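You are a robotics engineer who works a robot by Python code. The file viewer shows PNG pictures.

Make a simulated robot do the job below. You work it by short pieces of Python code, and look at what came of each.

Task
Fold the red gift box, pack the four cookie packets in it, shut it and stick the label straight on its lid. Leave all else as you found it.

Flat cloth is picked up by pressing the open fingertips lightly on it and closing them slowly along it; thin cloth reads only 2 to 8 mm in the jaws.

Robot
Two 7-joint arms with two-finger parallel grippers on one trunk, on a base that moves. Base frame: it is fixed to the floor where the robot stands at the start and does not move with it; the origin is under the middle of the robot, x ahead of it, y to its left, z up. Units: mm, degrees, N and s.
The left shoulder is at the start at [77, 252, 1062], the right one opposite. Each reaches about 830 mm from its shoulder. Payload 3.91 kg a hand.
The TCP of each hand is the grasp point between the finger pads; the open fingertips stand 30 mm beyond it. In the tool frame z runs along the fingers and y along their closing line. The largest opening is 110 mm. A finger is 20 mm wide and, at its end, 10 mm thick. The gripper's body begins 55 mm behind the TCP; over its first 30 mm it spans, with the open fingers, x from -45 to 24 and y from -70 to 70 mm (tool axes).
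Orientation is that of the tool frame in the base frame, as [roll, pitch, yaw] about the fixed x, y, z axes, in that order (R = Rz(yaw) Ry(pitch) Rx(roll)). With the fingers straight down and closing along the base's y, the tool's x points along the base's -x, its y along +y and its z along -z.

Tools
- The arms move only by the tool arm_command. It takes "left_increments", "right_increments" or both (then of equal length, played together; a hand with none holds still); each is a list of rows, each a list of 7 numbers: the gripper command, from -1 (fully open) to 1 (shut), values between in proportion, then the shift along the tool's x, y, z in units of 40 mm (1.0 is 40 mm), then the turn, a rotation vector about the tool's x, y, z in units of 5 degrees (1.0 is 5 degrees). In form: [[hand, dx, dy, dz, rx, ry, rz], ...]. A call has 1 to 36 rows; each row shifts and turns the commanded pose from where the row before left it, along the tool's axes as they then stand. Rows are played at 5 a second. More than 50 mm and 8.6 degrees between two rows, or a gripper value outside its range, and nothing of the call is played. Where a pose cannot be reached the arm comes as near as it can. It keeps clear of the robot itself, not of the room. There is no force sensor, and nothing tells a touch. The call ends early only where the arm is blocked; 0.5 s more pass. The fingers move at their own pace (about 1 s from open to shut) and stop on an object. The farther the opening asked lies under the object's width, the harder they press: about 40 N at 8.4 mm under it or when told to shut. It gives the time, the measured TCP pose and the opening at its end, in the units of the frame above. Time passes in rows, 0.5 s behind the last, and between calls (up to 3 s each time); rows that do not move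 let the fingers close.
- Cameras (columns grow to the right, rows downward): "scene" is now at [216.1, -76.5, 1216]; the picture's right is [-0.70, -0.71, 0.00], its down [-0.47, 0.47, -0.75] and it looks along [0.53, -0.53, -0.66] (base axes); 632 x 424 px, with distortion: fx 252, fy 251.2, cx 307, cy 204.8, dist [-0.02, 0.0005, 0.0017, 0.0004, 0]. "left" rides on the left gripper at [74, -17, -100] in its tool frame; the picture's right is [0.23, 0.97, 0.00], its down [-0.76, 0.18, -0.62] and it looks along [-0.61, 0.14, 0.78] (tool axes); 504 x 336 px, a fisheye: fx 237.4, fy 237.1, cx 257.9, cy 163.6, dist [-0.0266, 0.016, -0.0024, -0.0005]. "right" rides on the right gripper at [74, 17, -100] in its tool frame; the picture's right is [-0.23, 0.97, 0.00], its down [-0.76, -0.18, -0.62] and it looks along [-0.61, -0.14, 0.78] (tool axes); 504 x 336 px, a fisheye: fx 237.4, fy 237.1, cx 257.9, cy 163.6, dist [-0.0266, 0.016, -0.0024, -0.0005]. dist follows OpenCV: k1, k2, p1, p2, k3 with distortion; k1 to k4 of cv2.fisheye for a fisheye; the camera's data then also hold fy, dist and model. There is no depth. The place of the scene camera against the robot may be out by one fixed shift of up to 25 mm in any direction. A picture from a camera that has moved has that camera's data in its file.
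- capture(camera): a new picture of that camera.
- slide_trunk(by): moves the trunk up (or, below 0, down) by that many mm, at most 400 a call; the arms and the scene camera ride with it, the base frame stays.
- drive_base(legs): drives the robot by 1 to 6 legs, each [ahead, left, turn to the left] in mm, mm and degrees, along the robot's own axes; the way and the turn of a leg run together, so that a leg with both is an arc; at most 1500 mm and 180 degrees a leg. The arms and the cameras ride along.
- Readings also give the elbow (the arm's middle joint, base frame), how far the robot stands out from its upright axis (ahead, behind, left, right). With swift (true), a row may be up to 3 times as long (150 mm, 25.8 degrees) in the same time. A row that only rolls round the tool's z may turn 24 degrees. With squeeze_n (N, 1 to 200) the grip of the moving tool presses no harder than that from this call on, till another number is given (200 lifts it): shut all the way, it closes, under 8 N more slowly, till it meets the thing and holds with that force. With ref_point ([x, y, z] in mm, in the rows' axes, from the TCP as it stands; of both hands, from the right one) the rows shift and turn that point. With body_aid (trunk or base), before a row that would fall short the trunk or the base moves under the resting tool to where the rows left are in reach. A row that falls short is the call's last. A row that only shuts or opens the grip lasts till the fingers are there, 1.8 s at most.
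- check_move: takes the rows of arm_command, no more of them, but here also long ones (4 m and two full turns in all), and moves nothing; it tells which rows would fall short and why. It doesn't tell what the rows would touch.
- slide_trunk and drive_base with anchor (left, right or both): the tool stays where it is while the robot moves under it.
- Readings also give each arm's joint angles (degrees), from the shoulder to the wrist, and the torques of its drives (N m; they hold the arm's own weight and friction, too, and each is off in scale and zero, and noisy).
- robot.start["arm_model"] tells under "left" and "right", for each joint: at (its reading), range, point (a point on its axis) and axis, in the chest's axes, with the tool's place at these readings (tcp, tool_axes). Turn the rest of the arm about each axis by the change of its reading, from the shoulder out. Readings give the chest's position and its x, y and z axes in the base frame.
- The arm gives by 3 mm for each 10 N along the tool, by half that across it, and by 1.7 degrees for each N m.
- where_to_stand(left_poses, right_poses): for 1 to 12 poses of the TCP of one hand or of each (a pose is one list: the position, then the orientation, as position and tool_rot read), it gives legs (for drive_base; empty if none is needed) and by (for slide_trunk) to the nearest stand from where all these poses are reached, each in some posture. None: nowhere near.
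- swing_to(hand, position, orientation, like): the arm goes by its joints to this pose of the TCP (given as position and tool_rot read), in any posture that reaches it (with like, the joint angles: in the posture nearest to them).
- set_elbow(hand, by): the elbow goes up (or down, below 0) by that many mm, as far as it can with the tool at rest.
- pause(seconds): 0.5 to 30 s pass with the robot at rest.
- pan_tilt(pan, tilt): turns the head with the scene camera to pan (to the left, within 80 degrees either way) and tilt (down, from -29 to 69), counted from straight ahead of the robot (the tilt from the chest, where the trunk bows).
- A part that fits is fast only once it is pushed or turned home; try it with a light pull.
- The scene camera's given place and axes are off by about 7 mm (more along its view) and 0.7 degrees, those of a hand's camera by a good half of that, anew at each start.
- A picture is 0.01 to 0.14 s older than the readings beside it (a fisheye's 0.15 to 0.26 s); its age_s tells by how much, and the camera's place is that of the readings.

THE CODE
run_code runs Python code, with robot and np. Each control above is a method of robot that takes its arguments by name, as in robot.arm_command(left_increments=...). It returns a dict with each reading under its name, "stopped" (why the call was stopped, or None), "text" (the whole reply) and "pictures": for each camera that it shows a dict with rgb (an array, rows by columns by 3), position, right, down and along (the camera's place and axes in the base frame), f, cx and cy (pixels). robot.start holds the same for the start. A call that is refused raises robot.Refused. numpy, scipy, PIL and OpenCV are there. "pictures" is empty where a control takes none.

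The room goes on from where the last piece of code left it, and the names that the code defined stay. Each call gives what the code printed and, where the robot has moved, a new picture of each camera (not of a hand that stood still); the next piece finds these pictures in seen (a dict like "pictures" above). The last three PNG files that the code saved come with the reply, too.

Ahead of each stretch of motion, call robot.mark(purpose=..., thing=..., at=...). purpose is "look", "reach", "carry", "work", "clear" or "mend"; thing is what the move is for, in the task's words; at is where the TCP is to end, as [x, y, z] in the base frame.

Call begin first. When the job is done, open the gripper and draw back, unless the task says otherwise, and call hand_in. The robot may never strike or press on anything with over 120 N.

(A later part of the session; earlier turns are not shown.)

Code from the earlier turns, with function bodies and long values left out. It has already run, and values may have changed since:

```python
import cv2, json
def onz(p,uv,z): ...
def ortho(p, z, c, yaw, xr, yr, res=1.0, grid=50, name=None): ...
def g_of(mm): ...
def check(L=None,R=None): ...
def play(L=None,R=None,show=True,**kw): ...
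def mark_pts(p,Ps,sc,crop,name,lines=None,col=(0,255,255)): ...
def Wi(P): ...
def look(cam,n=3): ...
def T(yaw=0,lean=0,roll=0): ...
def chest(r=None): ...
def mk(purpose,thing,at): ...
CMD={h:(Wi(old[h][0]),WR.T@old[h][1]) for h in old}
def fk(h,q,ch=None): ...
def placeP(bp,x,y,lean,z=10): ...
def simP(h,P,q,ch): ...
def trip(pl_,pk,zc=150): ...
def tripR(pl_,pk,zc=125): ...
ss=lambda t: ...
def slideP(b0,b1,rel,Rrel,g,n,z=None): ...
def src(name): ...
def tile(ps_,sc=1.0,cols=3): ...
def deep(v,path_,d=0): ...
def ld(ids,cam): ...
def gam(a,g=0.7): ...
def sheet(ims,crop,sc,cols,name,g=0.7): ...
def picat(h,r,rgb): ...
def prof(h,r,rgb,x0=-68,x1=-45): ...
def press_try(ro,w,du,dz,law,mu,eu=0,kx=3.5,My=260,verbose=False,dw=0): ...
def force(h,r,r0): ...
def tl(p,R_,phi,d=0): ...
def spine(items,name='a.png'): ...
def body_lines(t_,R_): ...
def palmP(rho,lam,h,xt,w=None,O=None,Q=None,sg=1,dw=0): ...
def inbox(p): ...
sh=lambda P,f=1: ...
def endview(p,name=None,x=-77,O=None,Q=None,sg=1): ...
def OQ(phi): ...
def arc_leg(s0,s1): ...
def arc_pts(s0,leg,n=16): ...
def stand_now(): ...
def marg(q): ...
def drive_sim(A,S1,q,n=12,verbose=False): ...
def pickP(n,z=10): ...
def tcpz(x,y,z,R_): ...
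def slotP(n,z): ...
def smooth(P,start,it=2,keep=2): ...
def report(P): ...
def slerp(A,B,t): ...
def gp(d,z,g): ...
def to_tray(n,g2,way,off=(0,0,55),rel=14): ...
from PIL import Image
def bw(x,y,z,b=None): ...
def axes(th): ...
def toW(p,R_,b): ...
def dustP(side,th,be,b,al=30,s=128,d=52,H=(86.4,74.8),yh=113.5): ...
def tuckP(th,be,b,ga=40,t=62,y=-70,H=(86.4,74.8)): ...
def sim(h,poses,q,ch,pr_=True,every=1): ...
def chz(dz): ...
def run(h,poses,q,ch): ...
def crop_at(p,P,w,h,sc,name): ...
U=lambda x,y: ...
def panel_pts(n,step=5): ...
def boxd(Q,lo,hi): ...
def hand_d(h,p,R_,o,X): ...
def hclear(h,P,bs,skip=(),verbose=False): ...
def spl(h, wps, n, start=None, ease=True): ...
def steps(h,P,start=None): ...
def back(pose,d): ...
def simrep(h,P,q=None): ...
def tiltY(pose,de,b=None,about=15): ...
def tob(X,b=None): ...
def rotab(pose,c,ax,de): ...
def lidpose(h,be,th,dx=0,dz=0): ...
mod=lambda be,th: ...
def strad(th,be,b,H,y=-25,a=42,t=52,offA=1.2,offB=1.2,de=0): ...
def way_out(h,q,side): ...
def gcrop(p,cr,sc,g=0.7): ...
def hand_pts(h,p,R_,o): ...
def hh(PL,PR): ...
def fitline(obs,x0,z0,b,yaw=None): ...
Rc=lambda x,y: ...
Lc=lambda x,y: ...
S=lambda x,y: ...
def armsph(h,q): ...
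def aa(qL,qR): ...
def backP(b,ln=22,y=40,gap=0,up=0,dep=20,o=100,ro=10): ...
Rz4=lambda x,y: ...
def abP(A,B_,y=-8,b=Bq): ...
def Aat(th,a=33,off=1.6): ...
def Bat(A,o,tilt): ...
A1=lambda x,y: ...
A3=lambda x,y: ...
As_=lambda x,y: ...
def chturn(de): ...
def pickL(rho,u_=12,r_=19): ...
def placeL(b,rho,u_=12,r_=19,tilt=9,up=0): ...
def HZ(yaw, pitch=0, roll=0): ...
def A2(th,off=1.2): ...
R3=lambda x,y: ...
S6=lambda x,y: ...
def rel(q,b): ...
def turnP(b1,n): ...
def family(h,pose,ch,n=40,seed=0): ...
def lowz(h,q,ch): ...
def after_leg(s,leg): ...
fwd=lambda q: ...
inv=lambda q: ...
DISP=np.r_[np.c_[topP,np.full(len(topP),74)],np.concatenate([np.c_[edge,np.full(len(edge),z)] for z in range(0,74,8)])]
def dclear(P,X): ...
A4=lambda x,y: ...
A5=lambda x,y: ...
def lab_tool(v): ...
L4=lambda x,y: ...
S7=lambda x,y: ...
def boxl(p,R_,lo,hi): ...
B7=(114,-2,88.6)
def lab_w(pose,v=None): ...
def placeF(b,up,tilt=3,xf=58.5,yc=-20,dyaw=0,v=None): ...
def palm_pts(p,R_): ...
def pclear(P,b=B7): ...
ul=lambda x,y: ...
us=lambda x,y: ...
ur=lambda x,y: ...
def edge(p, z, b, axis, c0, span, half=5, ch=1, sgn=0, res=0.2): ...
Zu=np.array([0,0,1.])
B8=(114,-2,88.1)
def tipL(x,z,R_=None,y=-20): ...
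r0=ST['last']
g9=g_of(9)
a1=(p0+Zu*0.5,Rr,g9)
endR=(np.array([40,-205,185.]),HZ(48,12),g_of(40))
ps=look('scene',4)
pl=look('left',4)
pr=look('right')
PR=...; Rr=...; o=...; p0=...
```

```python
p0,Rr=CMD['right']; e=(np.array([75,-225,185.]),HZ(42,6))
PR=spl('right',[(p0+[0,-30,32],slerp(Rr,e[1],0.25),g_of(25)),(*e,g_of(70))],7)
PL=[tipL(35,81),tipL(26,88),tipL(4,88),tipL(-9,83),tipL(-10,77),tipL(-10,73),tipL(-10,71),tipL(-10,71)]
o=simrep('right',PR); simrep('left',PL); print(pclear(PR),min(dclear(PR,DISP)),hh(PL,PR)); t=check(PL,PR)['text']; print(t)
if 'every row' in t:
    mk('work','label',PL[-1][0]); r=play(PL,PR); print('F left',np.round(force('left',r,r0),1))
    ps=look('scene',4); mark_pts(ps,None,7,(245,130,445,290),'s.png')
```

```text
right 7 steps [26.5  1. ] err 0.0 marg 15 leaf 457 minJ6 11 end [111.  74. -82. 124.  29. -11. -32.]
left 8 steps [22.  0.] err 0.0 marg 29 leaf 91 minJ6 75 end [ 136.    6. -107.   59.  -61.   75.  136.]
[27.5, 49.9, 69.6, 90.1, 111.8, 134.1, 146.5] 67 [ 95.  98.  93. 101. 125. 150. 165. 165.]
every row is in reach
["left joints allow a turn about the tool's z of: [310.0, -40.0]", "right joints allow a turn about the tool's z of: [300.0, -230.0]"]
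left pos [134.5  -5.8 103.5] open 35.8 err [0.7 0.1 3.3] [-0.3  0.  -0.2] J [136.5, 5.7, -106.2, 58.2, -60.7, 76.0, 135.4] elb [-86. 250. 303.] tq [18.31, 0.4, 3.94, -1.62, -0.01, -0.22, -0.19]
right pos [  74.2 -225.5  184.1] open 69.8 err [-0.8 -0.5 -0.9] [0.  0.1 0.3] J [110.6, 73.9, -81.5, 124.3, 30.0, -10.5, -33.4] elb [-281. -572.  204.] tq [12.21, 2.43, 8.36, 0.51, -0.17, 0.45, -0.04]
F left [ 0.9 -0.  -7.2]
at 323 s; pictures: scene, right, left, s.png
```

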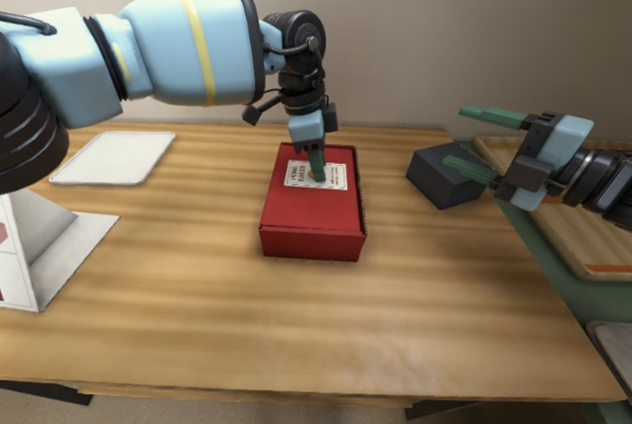

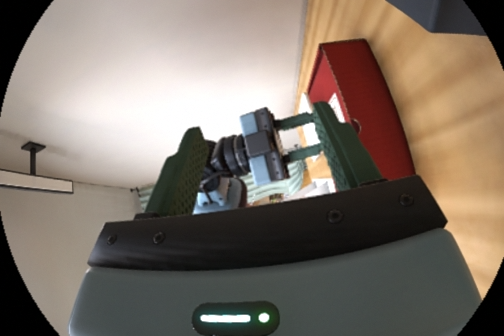

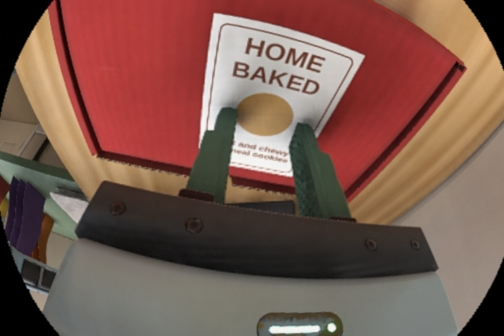

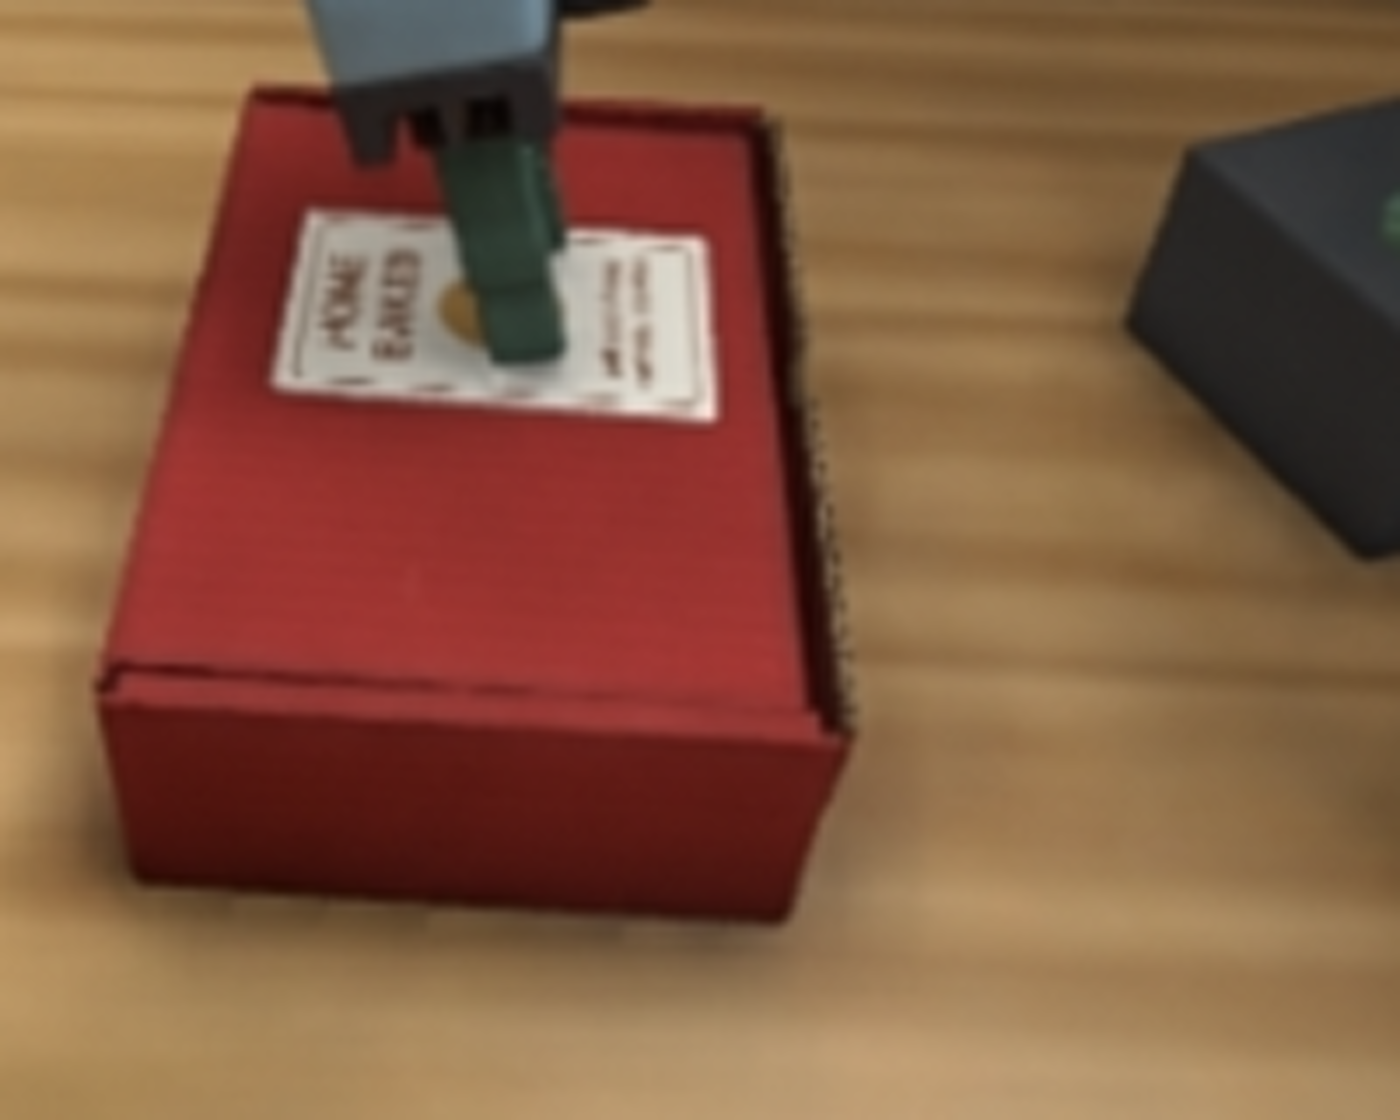

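```python
PL=[tipL(-10,69),tipL(-10,69),tipL(-10,77),tipL(-17,85),tipL(-36,85),tipL(-48,81),tipL(-49,75),tipL(-49,70.5),tipL(-49,67.3),tipL(-49,67.3)]
simrep('left',PL); t=check(PL,None)['text']; print(t)
if 'every row' in t:
    mk('work','label',PL[-1][0]); r=play(PL,None); print('F left',np.round(force('left',r,r0),1))
    ps=look('scene',4); mark_pts(ps,None,7,(245,130,445,290),'s.png')
```

```text
left 10 steps [19.  0.] err 0.0 marg 22 leaf 111 minJ6 75 end [ 135.   -1. -106.   52.  -61.   76.  136.]
every row is in reach
["left joints allow a turn about the tool's z of: [310.0, -40.0]"]
left pos [133.7 -44.3 103.2] open 35.8 err [1.1 0.6 6.7] [-0.3  0.  -0.2] J [135.4, -0.6, -105.5, 52.0, -60.6, 76.7, 135.9] elb [-85. 216. 296.] tq [16.06, 0.37, 3.4, -0.7, -0.12, 0.09, -0.07]
right pos [  74.2 -226.2  184.1] open 69.8 err [-0.8 -1.2 -0.9] [-0.  -0.   0.3] J [110.6, 74.0, -81.5, 124.4, 30.0, -10.6, -33.3] elb [-284. -571.  205.] tq [11.36, 1.63, 8.31, 0.03, -0.25, 0.55, -0.05]
F left [ -0.    0.5 -10.8]
at 325 s; pictures: scene, left, s.png
```

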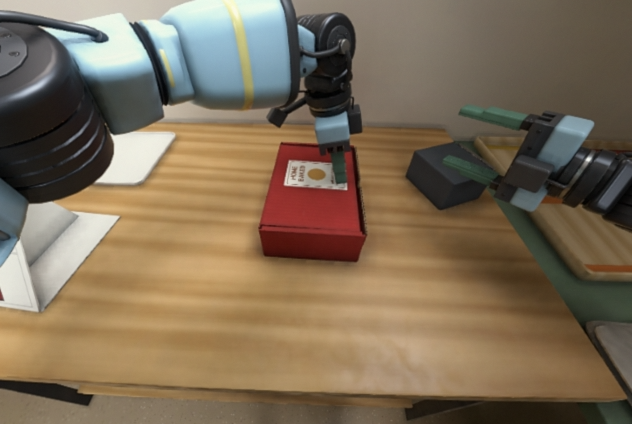

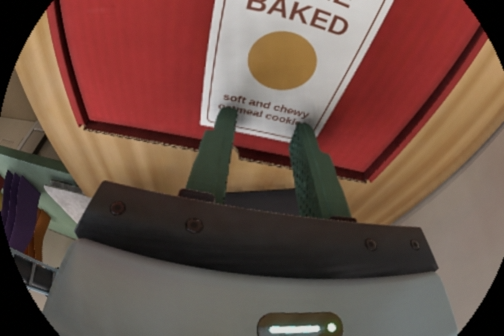

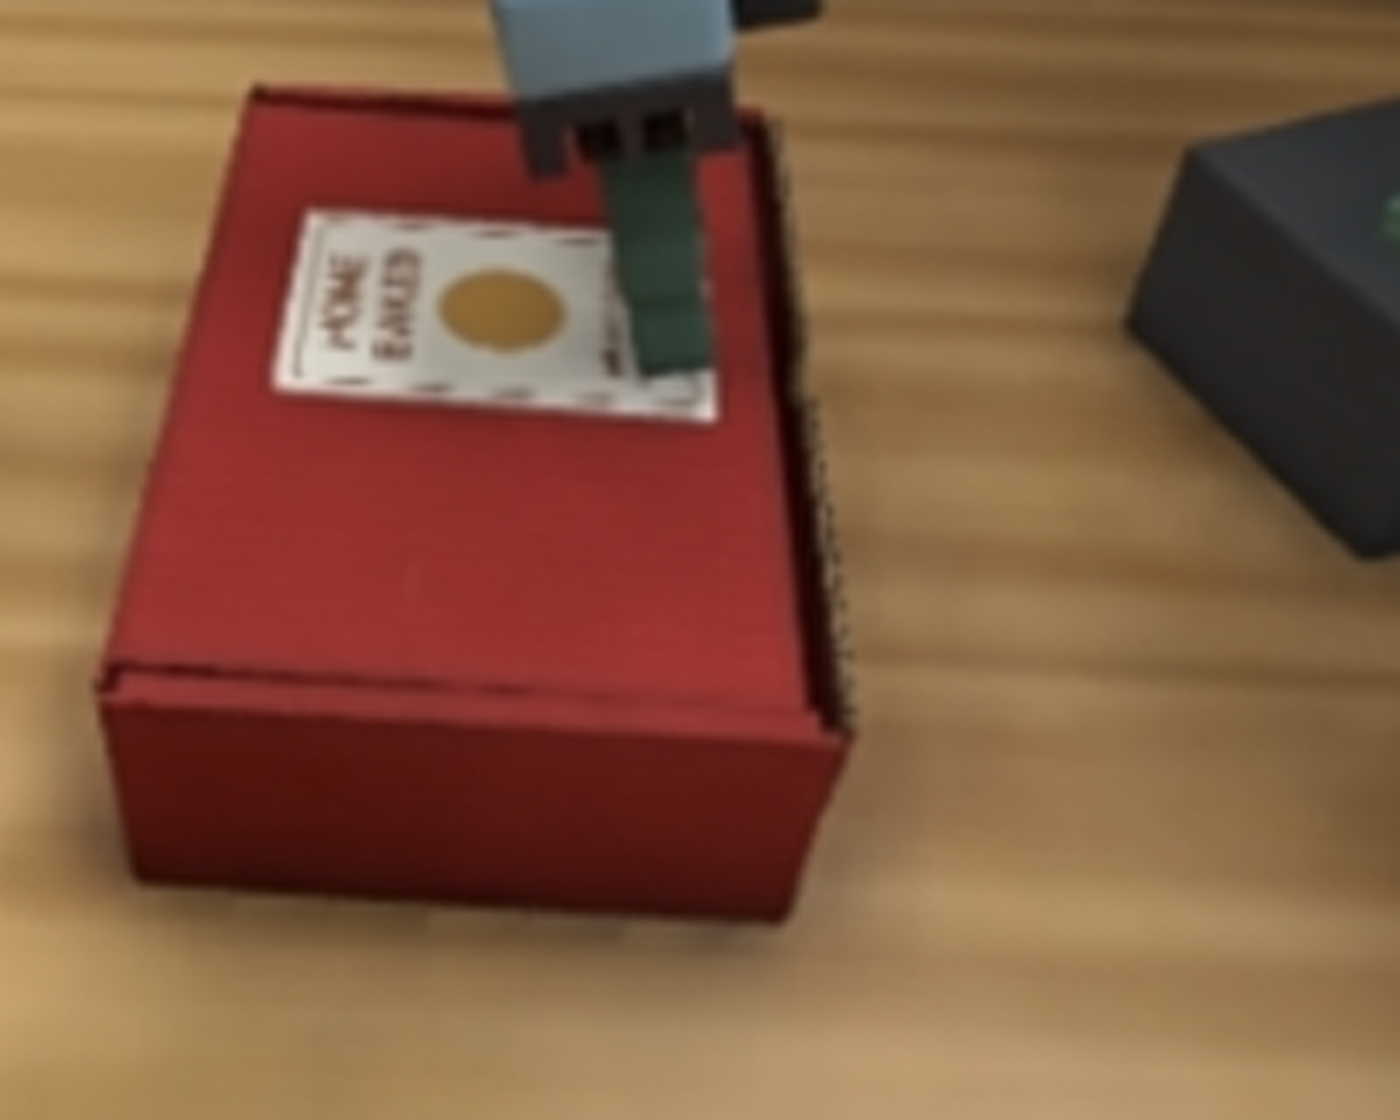

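```python
PL=[tipL(-49,74),tipL(-48,88)]
e=(np.array([115,95,225.]),T(268,13),g_of(80))
PL+=spl('left',[(*tipL(-25,128)[:2],g_of(48)),e],6,start=PL[-1],ease=False)
o=simrep('left',PL); t=check(PL,None)['text']; print(t)
if 'every row' in t and min(k[2][0] for k in o)>60:
    mk('clear','red gift box',PL[-1][0]); r=play(PL,None)
    ps=look('scene',8); pl=look('left',8); pr=look('right',4)
    mark_pts(ps,None,8,(235,125,395,280),'s.png'); mark_pts(pl,None,4,(90,0,420,220),'l.png'); mark_pts(pr,None,5,(260,10,460,210),'r.png')
```

```text
left 8 steps [34.1  0. ] err 0.0 marg 22 leaf 117 minJ6 77 end [ 148.   20. -103.   66.  -57.   88.  133.]
every row is in reach
["left joints allow a turn about the tool's z of: [310.0, -60.0]"]
left pos [115.4  96.1 224.5] open 80.1 err [ 0.4  1.1 -0.5] [-0.2  0.1 -0. ] J [147.2, 20.1, -101.5, 66.6, -57.5, 88.3, 133.2] elb [-119.  334.  356.] tq [20.66, -0.61, 5.86, -2.47, 0.2, -0.22, -0.15]
right pos [  74.8 -224.7  184.5] open 69.8 err [-0.2  0.3 -0.5] [0.  0.1 0.2] J [110.7, 74.0, -81.5, 124.4, 30.0, -10.6, -33.4] elb [-284. -571.  205.] tq [11.94, 1.68, 8.3, 0.3, -0.21, 0.44, -0.04]
at 327 s; pictures: scene, left, s.png, l.png, r.png
```

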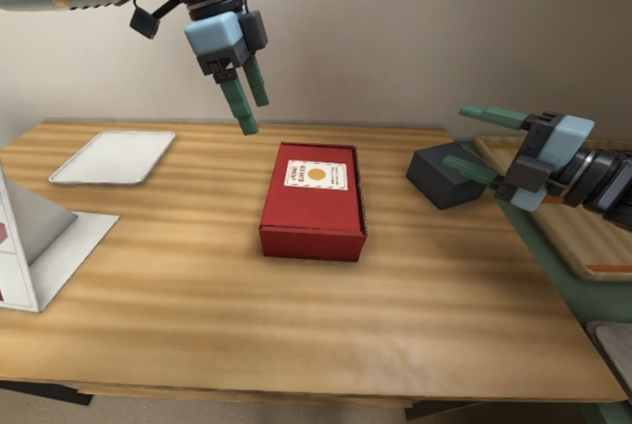

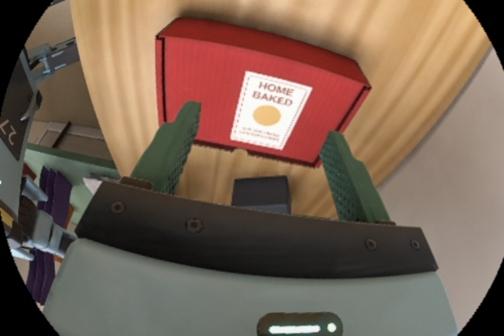

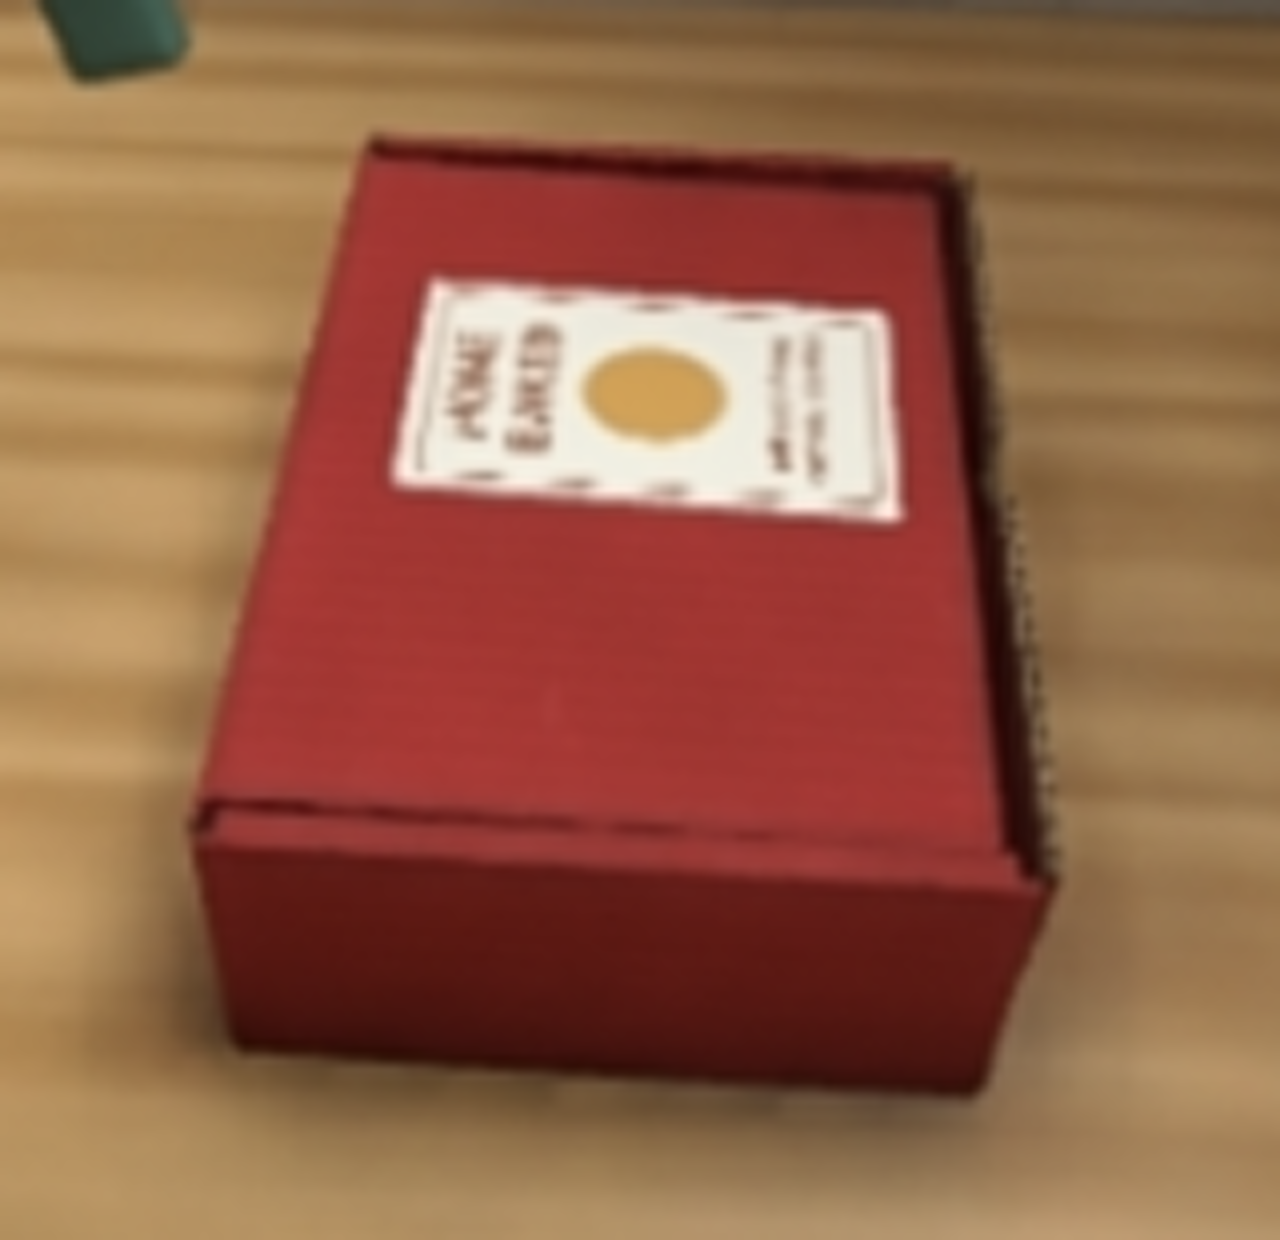

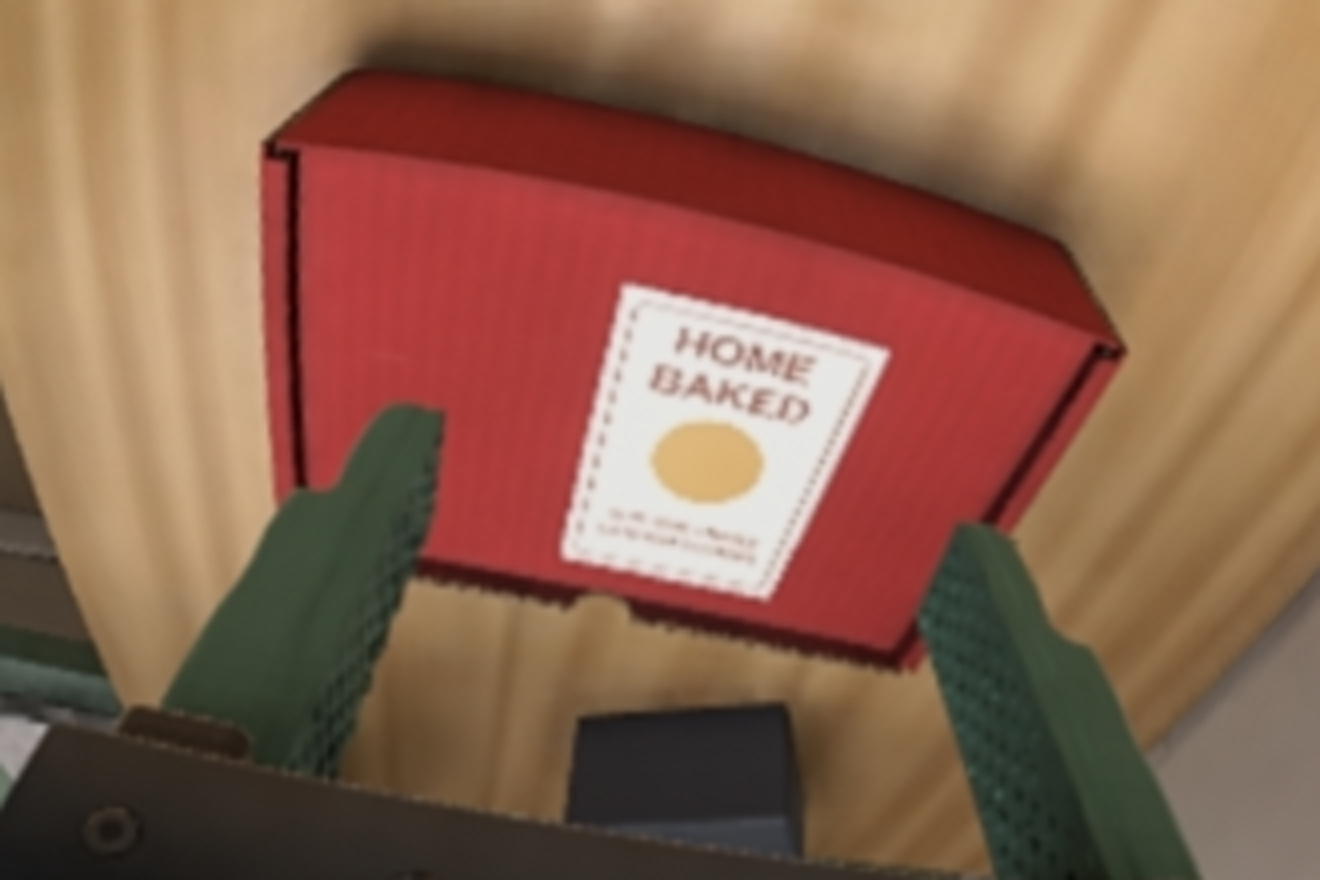

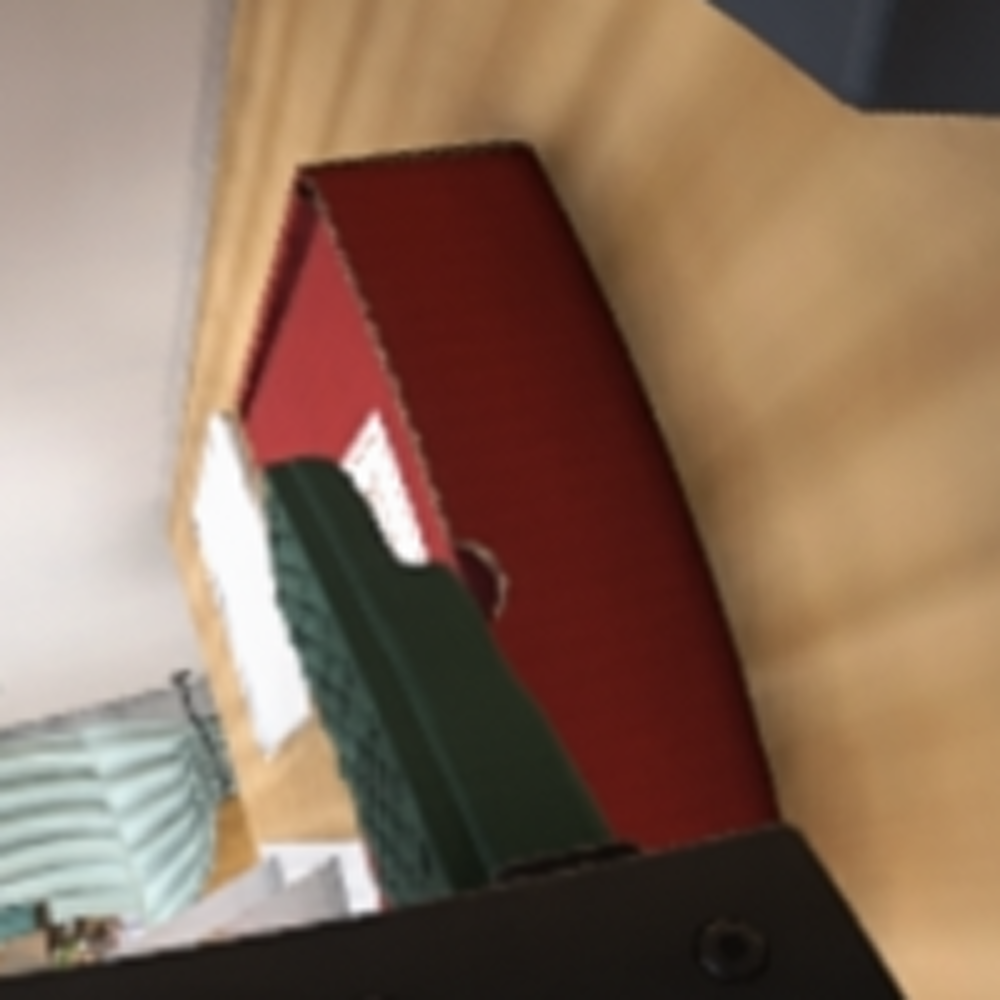

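```python
zl=lambda x:72.6+x*0.035
E=dict(back=edge(pl,75.3,B8,0,82,(-100,100),6,0,-1),front=edge(pl,70,B8,0,-74,(-95,-25),6,0,1),gapL=edge(pl,zl,B8,1,113,(-20,70),4,0,-1),gapR=edge(pl,zl,B8,1,-112,(-10,70),4,0,1),
 far=edge(pl,zl,B8,0,57,(-52,14),5,1,-1),near=edge(pl,zl,B8,0,-60,(-52,14),5,1,1),labL=edge(pl,zl,B8,1,20,(-55,50),5,1,-1),labR=edge(pl,zl,B8,1,-58,(-55,50),5,1,1))
for k,v in E.items(): print(k,v)
Image.fromarray(ortho(pl,72.6,B8[:2],B8[2],(-110,110),(-140,140),0.25,20)).save('a.png')
import json
j0=json.load(open('pics/024_scene.json')); print({k:j0[k] for k in j0 if k!='rgb'})
a0=np.array(Image.open('pics/024_scene.png').convert('RGB'))
Image.fromarray(np.vstack([cv2.resize(x,None,fx=2,fy=2,interpolation=cv2.INTER_CUBIC) for x in(a0,ps['rgb'].astype(np.uint8))])).save('b.png')
```

```text
back {'pos': 86.7, 'yaw': 0.27, 'rms': 0.31}
front {'pos': -69.3, 'yaw': -0.07, 'rms': 0.09}
gapL {'pos': 115.6, 'yaw': -0.43, 'rms': 0.11}
gapR {'pos': -109.3, 'yaw': 0.23, 'rms': 0.51}
far {'pos': 61.0, 'yaw': -0.09, 'rms': 0.06}
near {'pos': -56.0, 'yaw': -0.08, 'rms': 0.07}
labL {'pos': 23.5, 'yaw': -0.51, 'rms': 0.16}
labR {'pos': -54.1, 'yaw': -0.15, 'rms': 0.06}
{'position': [352.6, -299.2, 1210.4], 'right': [-0.4093, -0.9124, 0.0], 'down': [-0.6466, 0.29, -0.7056], 'along': [0.6438, -0.2888, -0.7086], 'f': 252.0, 'cx': 307.0, 'cy': 204.8, 'fy': 251.2, 'dist': [-0.02, 0.0005, 0.0017, 0.0004, 0], 'model': 'radial', 'age_s': 0.026}
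at 327 s; pictures: a.png, b.png
```

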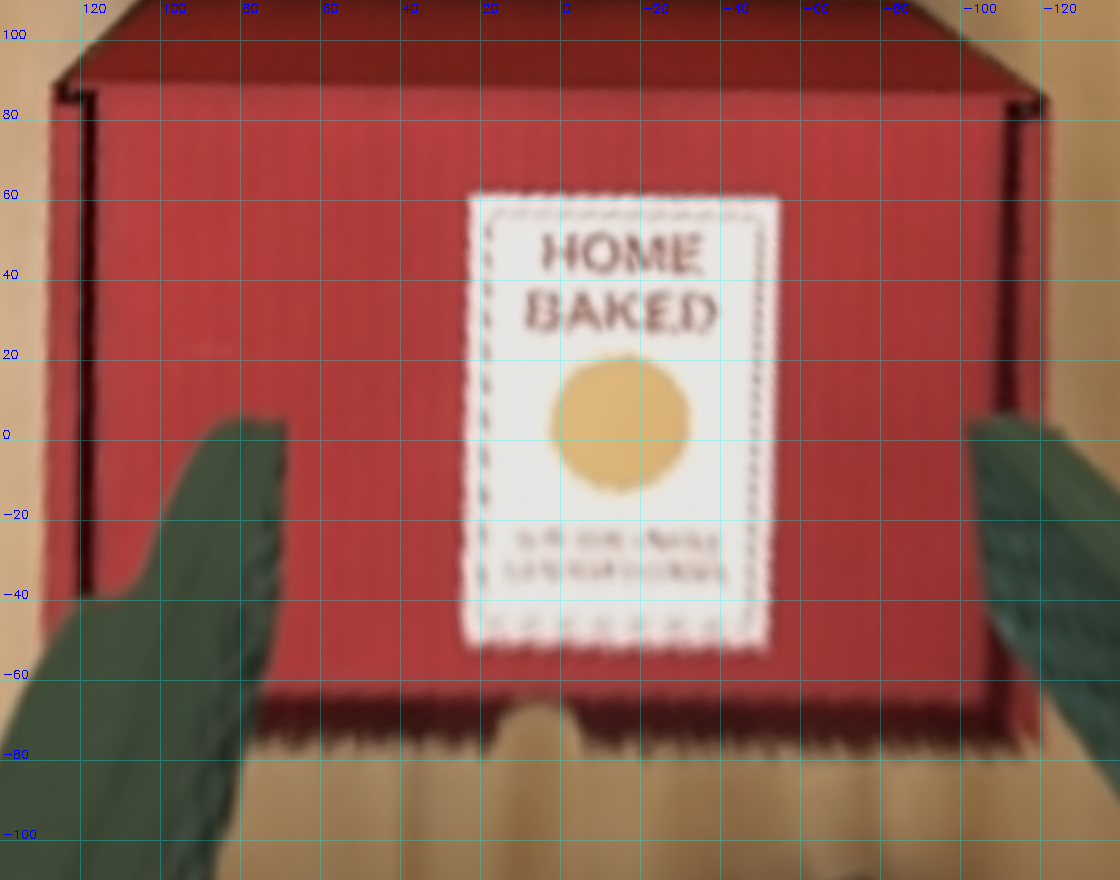

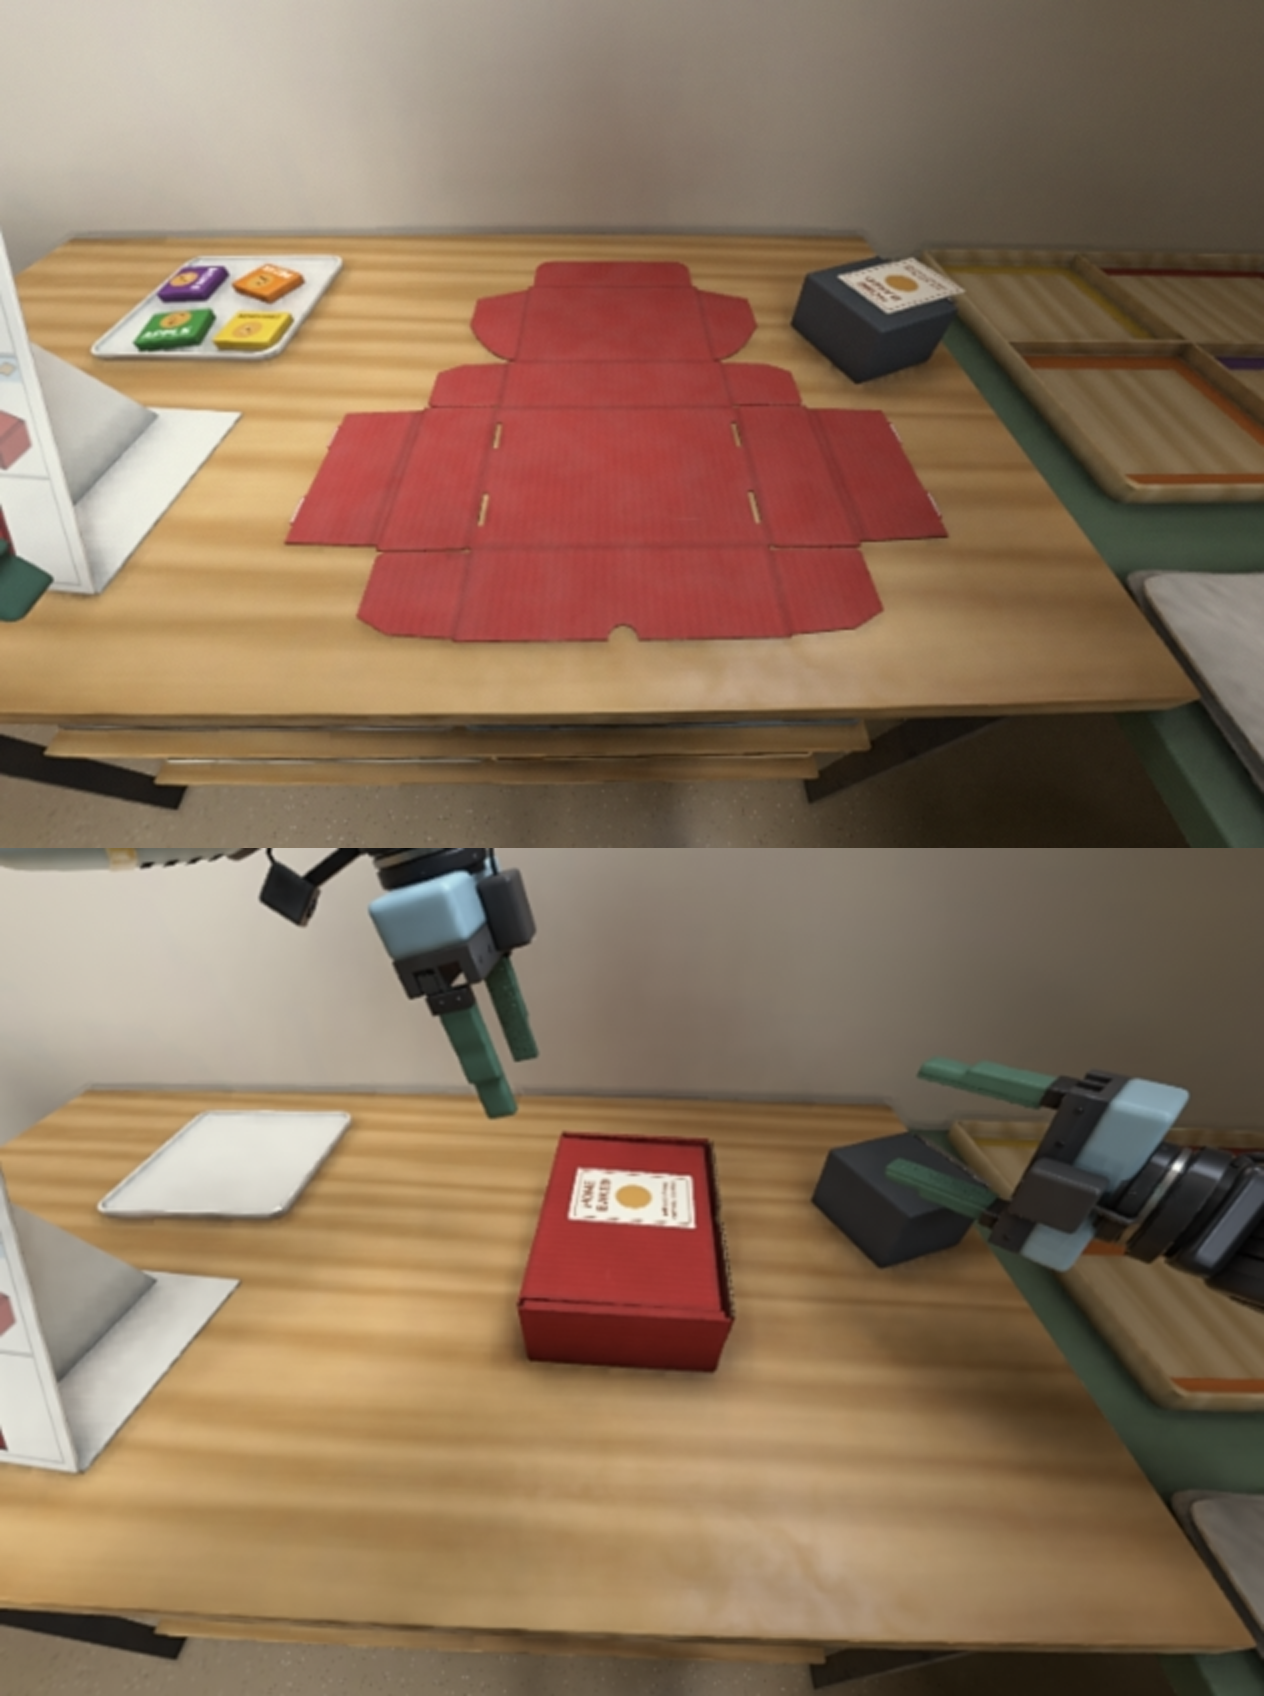

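Request:
hand_in()

```text
Handed in.
```

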